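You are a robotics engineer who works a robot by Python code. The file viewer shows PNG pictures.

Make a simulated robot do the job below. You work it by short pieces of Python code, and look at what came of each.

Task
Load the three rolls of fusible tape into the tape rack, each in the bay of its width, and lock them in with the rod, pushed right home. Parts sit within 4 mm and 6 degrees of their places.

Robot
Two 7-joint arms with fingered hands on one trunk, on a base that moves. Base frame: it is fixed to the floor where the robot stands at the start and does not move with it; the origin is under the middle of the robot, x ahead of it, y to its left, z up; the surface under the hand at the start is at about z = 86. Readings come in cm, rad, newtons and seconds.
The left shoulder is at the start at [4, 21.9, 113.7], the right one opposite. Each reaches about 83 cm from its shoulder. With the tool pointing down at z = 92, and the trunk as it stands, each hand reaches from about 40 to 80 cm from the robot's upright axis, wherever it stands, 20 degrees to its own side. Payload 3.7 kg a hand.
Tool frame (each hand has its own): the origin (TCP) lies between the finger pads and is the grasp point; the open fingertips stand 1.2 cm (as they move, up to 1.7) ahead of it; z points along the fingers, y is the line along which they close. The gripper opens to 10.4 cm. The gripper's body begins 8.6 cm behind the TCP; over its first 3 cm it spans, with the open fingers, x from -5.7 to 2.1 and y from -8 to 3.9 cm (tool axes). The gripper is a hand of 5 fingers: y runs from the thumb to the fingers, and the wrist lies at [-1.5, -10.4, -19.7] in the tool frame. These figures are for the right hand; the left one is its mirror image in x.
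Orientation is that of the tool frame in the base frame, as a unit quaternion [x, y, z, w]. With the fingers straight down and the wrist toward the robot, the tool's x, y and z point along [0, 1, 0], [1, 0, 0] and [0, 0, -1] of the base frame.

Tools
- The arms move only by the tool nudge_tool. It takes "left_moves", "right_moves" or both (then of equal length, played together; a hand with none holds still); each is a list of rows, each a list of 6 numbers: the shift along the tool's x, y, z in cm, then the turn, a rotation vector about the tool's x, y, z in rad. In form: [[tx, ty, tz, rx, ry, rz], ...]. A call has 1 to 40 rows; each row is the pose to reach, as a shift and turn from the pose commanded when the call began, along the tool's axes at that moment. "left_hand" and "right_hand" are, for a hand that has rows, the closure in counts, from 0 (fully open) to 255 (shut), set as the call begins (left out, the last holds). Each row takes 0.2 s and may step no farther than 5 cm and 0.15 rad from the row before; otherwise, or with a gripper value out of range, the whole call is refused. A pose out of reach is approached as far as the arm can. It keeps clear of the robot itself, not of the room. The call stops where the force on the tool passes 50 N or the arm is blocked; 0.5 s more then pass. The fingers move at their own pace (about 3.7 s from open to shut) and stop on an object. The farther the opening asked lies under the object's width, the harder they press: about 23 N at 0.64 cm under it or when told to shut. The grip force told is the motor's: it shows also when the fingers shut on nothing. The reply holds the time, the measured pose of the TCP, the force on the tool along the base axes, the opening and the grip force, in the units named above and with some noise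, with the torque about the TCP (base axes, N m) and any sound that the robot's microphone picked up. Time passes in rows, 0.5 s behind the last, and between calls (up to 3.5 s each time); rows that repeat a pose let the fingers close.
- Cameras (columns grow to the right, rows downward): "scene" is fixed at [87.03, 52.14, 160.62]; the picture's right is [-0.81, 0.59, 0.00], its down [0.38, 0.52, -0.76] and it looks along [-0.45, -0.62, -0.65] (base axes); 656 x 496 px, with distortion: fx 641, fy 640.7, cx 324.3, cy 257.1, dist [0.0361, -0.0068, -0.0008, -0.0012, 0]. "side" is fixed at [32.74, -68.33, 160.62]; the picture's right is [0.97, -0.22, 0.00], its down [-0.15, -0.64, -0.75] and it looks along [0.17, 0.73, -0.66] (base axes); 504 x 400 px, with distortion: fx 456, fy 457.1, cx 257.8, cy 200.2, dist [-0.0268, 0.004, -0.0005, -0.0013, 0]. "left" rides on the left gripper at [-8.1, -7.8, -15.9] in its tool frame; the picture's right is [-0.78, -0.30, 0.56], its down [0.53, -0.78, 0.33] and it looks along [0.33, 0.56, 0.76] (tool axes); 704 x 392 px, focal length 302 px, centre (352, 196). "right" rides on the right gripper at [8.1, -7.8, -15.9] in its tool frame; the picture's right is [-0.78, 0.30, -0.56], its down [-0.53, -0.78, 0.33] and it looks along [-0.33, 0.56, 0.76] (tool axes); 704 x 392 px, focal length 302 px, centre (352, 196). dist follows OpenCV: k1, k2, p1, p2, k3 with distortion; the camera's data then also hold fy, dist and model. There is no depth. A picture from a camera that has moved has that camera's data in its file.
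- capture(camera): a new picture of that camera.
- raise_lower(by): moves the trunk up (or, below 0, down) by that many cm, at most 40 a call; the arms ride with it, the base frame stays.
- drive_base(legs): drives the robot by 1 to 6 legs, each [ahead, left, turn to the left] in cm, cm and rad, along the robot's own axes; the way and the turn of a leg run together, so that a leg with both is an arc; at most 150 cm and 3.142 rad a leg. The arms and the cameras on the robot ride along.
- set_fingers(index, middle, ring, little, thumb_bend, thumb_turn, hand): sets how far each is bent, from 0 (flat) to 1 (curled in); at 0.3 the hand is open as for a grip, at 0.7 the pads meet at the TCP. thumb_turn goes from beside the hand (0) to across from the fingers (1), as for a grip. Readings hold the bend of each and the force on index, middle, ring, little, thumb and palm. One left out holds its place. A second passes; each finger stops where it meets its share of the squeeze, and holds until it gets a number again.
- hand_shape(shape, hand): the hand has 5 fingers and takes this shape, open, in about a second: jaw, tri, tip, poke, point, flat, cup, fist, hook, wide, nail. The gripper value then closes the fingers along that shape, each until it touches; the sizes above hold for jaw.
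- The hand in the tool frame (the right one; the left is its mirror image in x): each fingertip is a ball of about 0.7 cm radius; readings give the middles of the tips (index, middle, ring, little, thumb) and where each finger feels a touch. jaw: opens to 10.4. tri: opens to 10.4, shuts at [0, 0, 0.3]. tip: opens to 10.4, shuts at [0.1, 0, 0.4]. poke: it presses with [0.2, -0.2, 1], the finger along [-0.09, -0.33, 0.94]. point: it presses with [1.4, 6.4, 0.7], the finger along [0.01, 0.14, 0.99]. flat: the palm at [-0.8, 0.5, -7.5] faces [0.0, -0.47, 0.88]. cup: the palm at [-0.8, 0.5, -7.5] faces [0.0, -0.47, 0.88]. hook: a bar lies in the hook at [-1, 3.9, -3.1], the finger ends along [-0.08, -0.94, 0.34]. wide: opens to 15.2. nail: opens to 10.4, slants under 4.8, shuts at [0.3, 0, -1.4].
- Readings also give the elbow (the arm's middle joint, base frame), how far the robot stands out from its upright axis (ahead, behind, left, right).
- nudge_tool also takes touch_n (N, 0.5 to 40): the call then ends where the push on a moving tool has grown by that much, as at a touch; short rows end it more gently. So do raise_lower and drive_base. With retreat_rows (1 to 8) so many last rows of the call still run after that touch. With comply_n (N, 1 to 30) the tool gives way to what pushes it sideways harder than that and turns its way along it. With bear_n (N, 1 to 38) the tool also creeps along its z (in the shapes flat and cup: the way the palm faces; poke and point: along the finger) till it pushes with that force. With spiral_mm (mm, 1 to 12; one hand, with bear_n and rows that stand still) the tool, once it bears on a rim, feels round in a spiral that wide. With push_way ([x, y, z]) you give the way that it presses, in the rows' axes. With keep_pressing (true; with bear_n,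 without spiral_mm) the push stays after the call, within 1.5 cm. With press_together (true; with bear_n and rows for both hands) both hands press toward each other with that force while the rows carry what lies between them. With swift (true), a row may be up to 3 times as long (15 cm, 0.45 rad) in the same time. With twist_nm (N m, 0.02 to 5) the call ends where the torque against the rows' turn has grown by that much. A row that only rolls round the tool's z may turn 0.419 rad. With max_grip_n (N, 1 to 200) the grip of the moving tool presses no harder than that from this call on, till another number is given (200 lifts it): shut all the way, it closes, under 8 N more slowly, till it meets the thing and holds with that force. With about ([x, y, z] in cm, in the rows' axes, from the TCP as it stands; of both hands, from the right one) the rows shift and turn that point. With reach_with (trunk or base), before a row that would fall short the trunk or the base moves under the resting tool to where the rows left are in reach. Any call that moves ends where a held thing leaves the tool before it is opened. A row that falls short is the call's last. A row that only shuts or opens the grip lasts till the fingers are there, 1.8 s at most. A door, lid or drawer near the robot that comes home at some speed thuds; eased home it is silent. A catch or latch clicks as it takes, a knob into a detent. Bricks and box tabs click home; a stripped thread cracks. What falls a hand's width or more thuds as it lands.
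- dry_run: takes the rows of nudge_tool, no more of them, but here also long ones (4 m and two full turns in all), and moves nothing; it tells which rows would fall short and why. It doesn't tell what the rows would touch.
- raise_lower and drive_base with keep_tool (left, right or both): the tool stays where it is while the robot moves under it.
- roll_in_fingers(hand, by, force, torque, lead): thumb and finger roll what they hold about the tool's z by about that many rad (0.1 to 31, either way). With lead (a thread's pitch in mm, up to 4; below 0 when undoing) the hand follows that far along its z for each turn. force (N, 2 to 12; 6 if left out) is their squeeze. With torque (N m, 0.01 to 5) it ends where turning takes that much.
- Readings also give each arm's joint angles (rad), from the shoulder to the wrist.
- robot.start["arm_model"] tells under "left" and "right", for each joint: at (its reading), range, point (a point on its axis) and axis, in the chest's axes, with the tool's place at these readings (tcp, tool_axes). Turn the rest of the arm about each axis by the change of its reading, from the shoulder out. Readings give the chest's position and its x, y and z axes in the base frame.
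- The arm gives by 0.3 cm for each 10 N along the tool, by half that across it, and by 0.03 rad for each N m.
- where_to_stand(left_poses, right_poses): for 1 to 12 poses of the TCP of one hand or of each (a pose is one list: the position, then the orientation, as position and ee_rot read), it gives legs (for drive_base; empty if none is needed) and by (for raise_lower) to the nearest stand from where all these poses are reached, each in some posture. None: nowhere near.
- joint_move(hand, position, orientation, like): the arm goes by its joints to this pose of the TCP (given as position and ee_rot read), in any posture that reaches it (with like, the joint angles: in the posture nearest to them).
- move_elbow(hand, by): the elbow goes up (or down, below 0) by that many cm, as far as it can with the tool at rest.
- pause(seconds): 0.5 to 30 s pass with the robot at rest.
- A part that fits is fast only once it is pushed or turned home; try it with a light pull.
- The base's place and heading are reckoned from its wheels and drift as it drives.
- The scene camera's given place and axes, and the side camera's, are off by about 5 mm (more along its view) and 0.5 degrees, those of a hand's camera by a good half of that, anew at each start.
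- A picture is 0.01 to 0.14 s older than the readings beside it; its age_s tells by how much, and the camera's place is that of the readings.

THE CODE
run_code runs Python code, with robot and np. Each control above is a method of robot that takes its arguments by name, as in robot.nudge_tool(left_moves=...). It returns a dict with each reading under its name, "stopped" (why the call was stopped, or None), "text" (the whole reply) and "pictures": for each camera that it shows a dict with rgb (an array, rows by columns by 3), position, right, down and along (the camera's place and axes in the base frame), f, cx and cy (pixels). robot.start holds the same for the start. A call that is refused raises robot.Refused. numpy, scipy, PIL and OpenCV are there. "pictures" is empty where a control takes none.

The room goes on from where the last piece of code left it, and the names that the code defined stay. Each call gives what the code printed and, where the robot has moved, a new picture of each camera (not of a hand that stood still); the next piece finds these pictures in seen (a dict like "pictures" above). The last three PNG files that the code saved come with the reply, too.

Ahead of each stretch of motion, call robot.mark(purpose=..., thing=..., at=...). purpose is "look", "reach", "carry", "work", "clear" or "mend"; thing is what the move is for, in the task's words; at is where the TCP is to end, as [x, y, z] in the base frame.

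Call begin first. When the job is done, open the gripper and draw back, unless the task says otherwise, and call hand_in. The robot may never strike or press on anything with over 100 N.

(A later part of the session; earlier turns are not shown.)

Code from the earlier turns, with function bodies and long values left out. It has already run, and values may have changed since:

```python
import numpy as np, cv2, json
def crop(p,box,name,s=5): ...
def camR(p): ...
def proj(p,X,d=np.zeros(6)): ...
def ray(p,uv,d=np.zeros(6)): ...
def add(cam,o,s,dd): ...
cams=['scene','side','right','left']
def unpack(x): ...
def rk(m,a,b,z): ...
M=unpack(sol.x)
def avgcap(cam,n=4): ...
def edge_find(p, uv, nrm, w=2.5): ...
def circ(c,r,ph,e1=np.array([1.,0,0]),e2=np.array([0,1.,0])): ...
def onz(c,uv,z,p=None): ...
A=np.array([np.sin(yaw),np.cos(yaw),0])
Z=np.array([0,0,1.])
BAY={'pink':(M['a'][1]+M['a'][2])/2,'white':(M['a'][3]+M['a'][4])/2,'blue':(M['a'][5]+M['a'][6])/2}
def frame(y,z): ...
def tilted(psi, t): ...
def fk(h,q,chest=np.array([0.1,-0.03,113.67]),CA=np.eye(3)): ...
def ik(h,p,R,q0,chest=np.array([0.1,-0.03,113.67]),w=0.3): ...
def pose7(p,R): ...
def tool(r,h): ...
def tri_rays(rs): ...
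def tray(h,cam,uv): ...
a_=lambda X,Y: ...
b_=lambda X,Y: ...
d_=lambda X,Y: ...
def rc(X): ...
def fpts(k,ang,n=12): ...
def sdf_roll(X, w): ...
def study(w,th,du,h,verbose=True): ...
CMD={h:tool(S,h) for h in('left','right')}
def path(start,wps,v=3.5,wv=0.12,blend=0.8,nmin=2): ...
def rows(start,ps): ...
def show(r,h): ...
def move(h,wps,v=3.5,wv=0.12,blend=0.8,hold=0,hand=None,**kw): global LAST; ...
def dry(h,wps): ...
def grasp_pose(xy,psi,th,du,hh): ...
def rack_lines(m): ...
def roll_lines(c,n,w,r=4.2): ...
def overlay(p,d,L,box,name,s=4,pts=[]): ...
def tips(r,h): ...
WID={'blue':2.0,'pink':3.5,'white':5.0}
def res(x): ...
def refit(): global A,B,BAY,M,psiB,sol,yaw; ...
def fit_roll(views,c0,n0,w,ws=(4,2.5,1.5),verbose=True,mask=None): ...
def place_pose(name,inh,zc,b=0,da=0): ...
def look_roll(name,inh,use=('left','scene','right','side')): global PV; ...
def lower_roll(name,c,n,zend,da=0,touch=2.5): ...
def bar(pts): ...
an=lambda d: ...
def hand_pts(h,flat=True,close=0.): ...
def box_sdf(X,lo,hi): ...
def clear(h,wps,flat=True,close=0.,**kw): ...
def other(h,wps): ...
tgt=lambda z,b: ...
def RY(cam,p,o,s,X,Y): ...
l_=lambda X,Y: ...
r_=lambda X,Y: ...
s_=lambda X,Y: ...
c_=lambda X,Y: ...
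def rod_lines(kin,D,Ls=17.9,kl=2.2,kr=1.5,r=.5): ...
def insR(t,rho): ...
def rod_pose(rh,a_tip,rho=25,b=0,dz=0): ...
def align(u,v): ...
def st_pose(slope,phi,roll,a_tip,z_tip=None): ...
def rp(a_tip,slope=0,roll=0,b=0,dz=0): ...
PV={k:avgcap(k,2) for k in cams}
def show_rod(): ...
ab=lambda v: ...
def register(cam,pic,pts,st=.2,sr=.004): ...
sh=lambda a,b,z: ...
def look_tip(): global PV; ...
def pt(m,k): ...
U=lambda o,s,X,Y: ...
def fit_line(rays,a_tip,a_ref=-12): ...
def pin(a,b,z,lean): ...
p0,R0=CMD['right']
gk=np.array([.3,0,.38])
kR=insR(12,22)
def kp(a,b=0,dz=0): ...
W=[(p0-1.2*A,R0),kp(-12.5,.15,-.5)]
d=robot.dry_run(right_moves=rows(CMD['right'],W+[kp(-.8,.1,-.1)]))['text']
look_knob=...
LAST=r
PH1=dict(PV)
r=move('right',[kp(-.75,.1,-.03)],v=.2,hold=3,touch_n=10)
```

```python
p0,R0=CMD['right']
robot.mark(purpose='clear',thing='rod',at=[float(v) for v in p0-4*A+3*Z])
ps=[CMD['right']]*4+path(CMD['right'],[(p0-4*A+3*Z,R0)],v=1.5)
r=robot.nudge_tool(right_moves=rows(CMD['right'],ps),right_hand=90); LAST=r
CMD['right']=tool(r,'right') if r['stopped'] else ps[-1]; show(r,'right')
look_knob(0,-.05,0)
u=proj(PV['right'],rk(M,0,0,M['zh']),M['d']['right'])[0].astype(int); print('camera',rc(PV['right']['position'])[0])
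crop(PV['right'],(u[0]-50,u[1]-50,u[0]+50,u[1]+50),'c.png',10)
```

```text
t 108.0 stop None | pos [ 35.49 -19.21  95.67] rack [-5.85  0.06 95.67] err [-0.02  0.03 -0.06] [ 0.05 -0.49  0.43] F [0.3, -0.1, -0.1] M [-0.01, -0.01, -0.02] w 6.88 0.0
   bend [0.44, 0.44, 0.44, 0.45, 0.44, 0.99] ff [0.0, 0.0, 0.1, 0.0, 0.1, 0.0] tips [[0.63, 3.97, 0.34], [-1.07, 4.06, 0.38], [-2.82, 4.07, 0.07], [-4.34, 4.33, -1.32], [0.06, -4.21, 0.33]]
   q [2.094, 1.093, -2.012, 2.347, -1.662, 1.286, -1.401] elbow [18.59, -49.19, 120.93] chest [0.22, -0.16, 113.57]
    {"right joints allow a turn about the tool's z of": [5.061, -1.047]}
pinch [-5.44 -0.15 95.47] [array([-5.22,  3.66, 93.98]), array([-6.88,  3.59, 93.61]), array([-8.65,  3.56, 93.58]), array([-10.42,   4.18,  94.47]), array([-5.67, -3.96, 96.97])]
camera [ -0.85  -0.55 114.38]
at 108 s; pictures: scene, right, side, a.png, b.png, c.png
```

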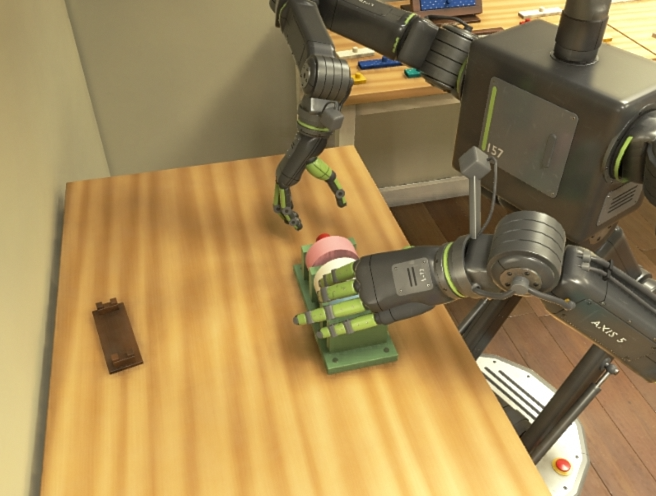

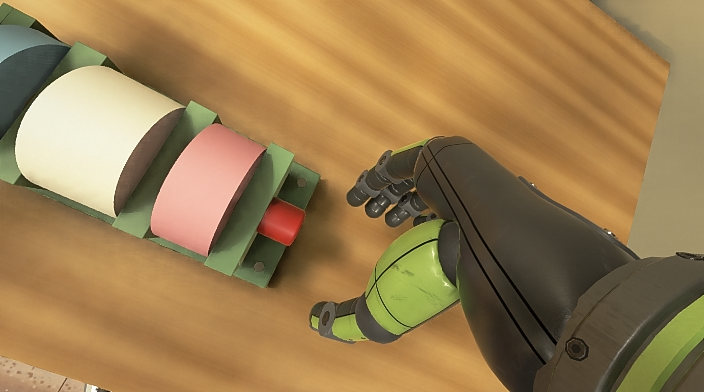

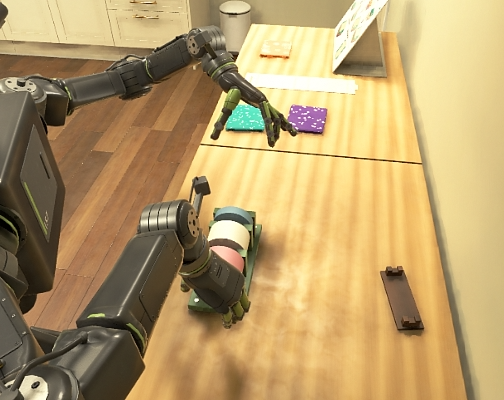

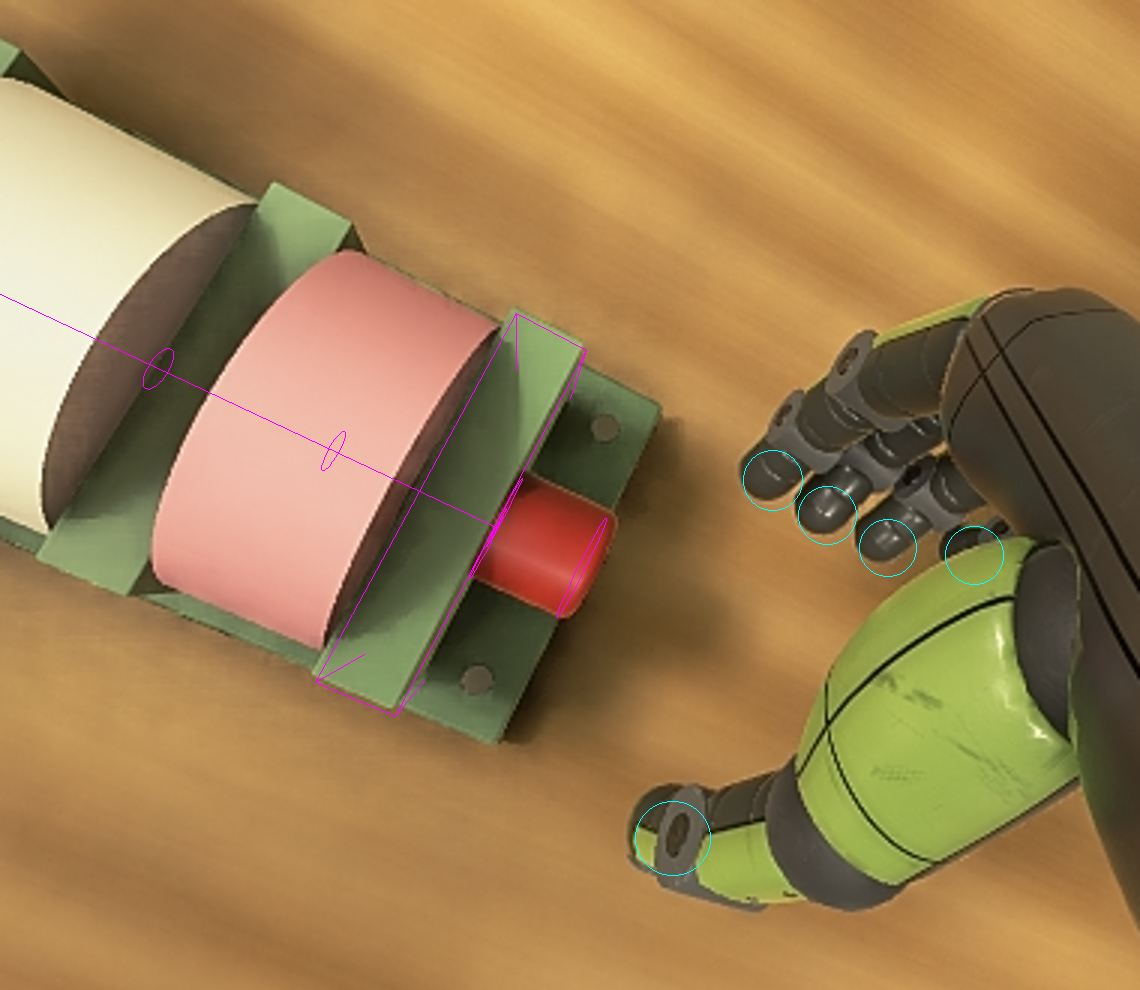

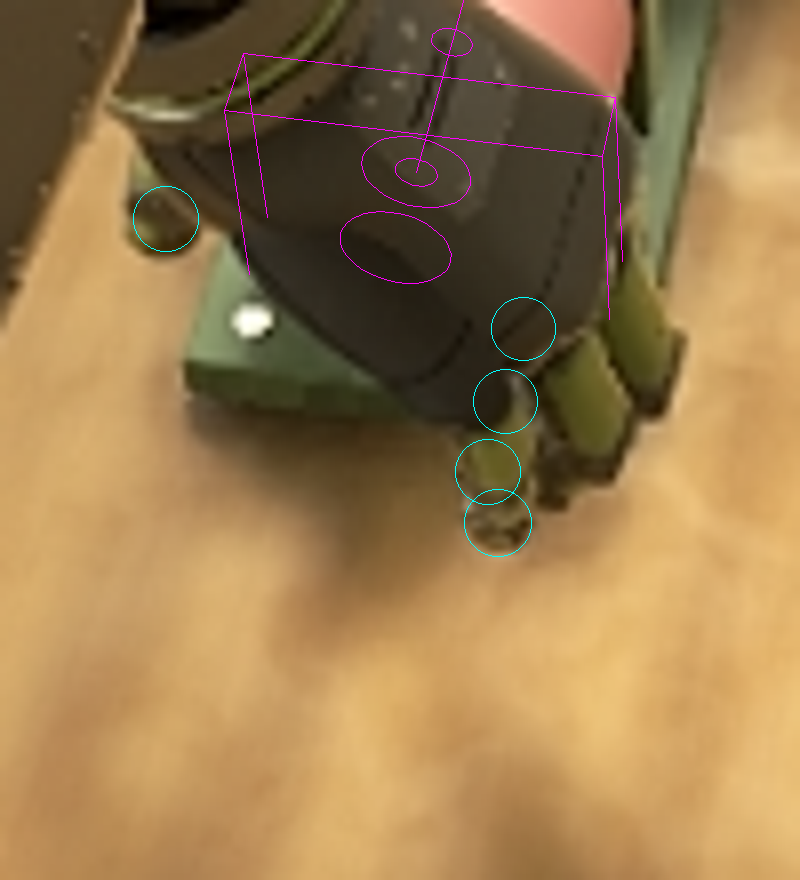

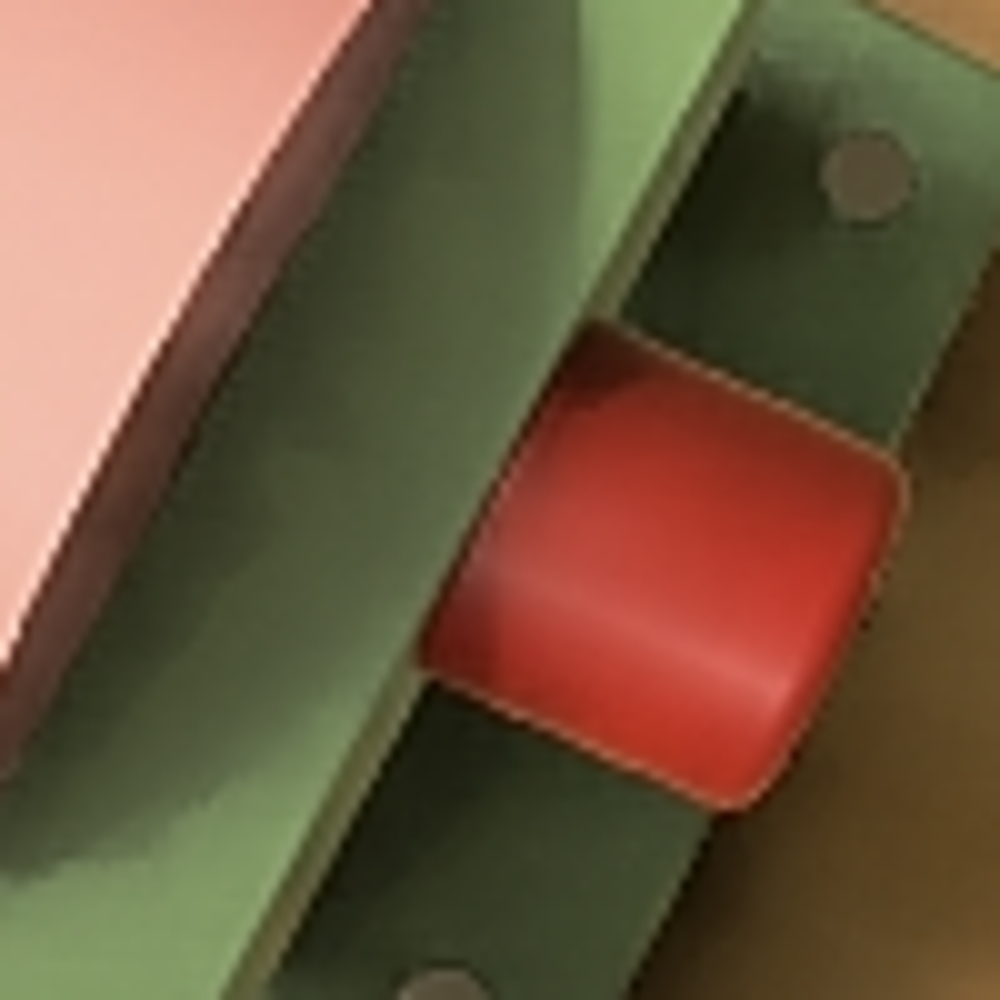

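```python
end=(np.array([41.,-26,113]),insR(5,12))
d=robot.dry_run(right_moves=rows(CMD['right'],[end]))['text']; print(d)
if d.startswith('every'):
    robot.mark(purpose='clear',thing='rod',at=[float(v) for v in end[0]])
    r=move('right',[end],hand=0)
PV={k:avgcap(k,3) for k in cams}
L=rack_lines(M)
for k in('pink','white','blue'):
    L+=roll_lines(rk(M,BAY[k],0,92.05),A,WID[k])[:2]
overlay(PV['left'],M['d']['left'],L,(370,220,590,380),'a.png',5)
crop(PV['side'],(170,190,290,330),'b.png',7)
print('rest corners now',onz('scene',(144.5,363.5),86.4),onz('scene',(110.5,373),86.4),'before',onz('scene',(145,355.5),86.4),onz('scene',(112.5,367.2),86.4))
overlay(PV['scene'],M['d']['scene'],[np.array([M['P']['Pr1'],M['P']['Pr3']])],(70,280,170,390),'c.png',7)
```

```text
every row is in reach
right fingertips at the last pose, as now bent (base frame): [[44.8, -26.7, 111.8], [44.3, -28.3, 111.6], [43.7, -29.9, 111.7], [43.4, -31.6, 112.9], [37.1, -24.4, 113.5]]
t 110.0 stop None | pos [ 40.95 -25.94 112.89] rack [-10.07   7.62 112.89] err [-0.05  0.06 -0.11] [ 0.1  -0.07  0.39] F [0.6, 0.0, -0.8] M [0.03, 0.04, -0.03] w 9.77 0.1
   bend [0.3, 0.3, 0.3, 0.3, 0.35, 0.97] ff [0.1, 0.1, 0.0, 0.0, 0.1, 0.1] tips [[0.56, 5.88, 0.31], [-1.1, 5.84, 0.44], [-2.78, 5.97, -0.02], [-4.28, 5.7, -1.84], [0.02, -5.9, 0.0]]
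   q [2.41, 1.054, -1.861, 1.99, -1.421, 1.62, -1.848] elbow [16.01, -48.46, 125.78] chest [0.25, -0.07, 113.46]
    {"right joints allow a turn about the tool's z of": [1.745, -0.873]}
rest corners now [ 71.44 -13.81  86.4 ] [ 76.18 -15.08  86.4 ] before [ 70.72 -15.22  86.4 ] [ 75.52 -15.95  86.4 ]
at 111 s; pictures: scene, right, side, a.png, b.png, c.png
```

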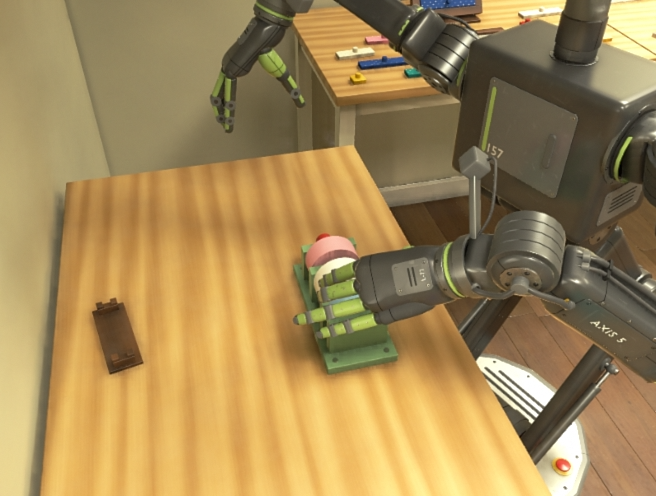

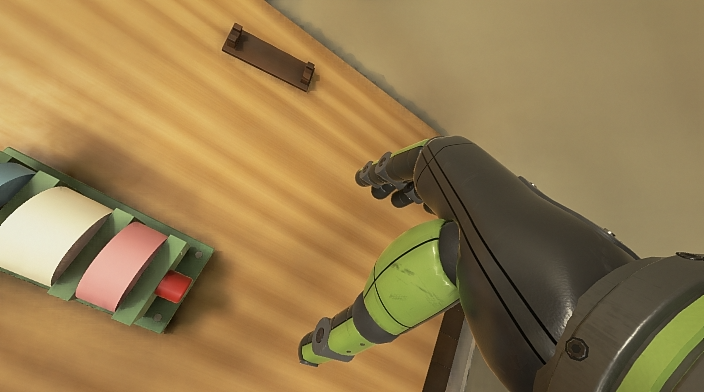

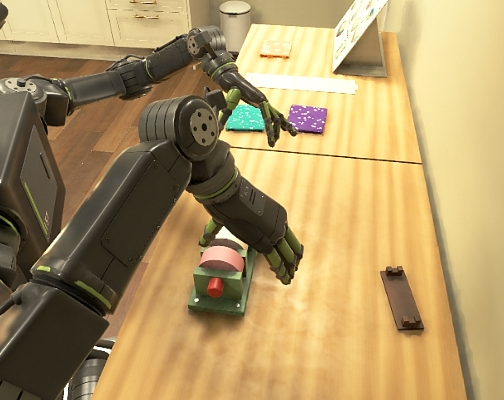

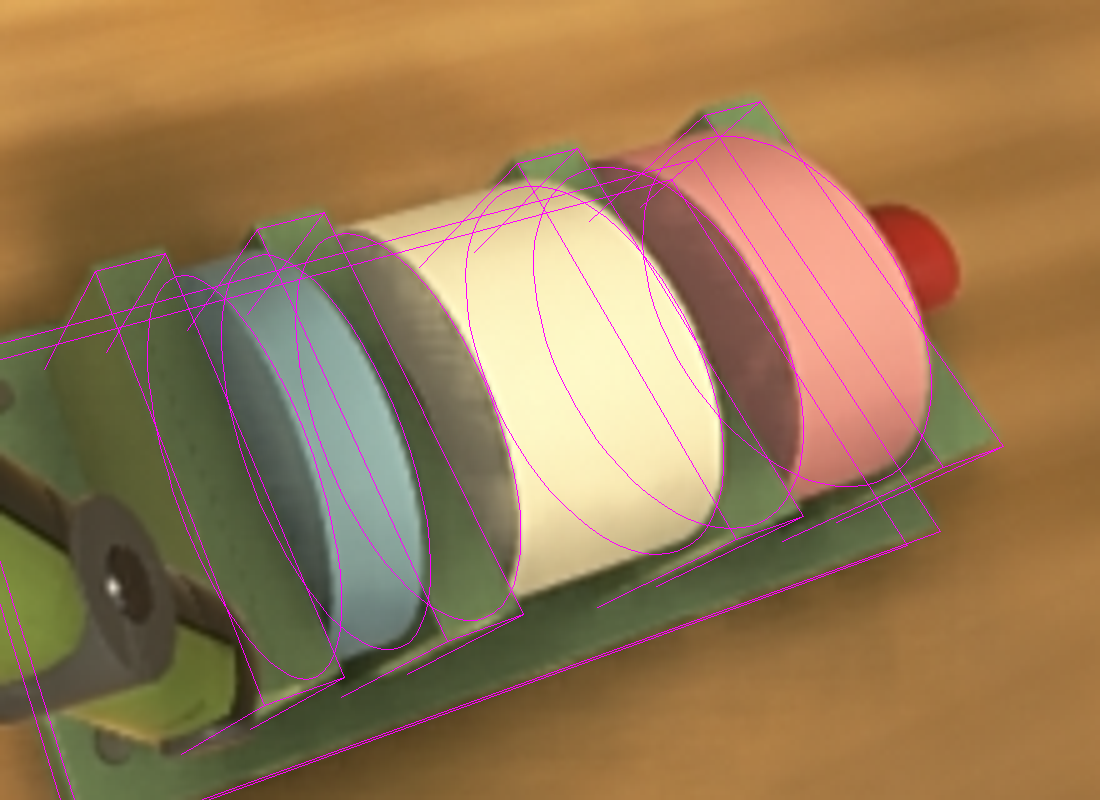

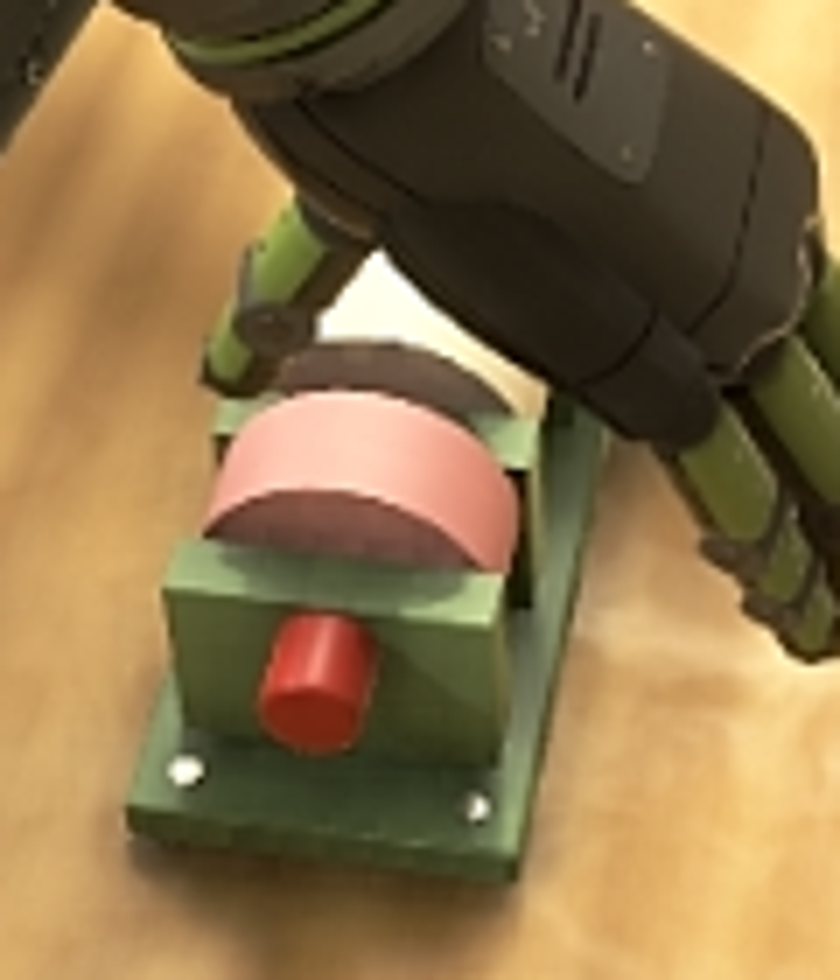

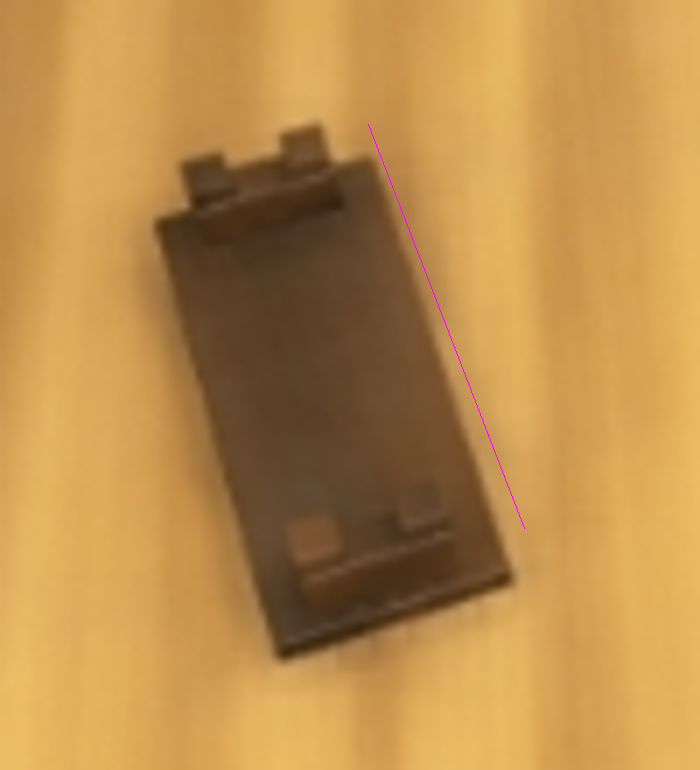

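Request:
hand_in()

```text
Handed in.
```

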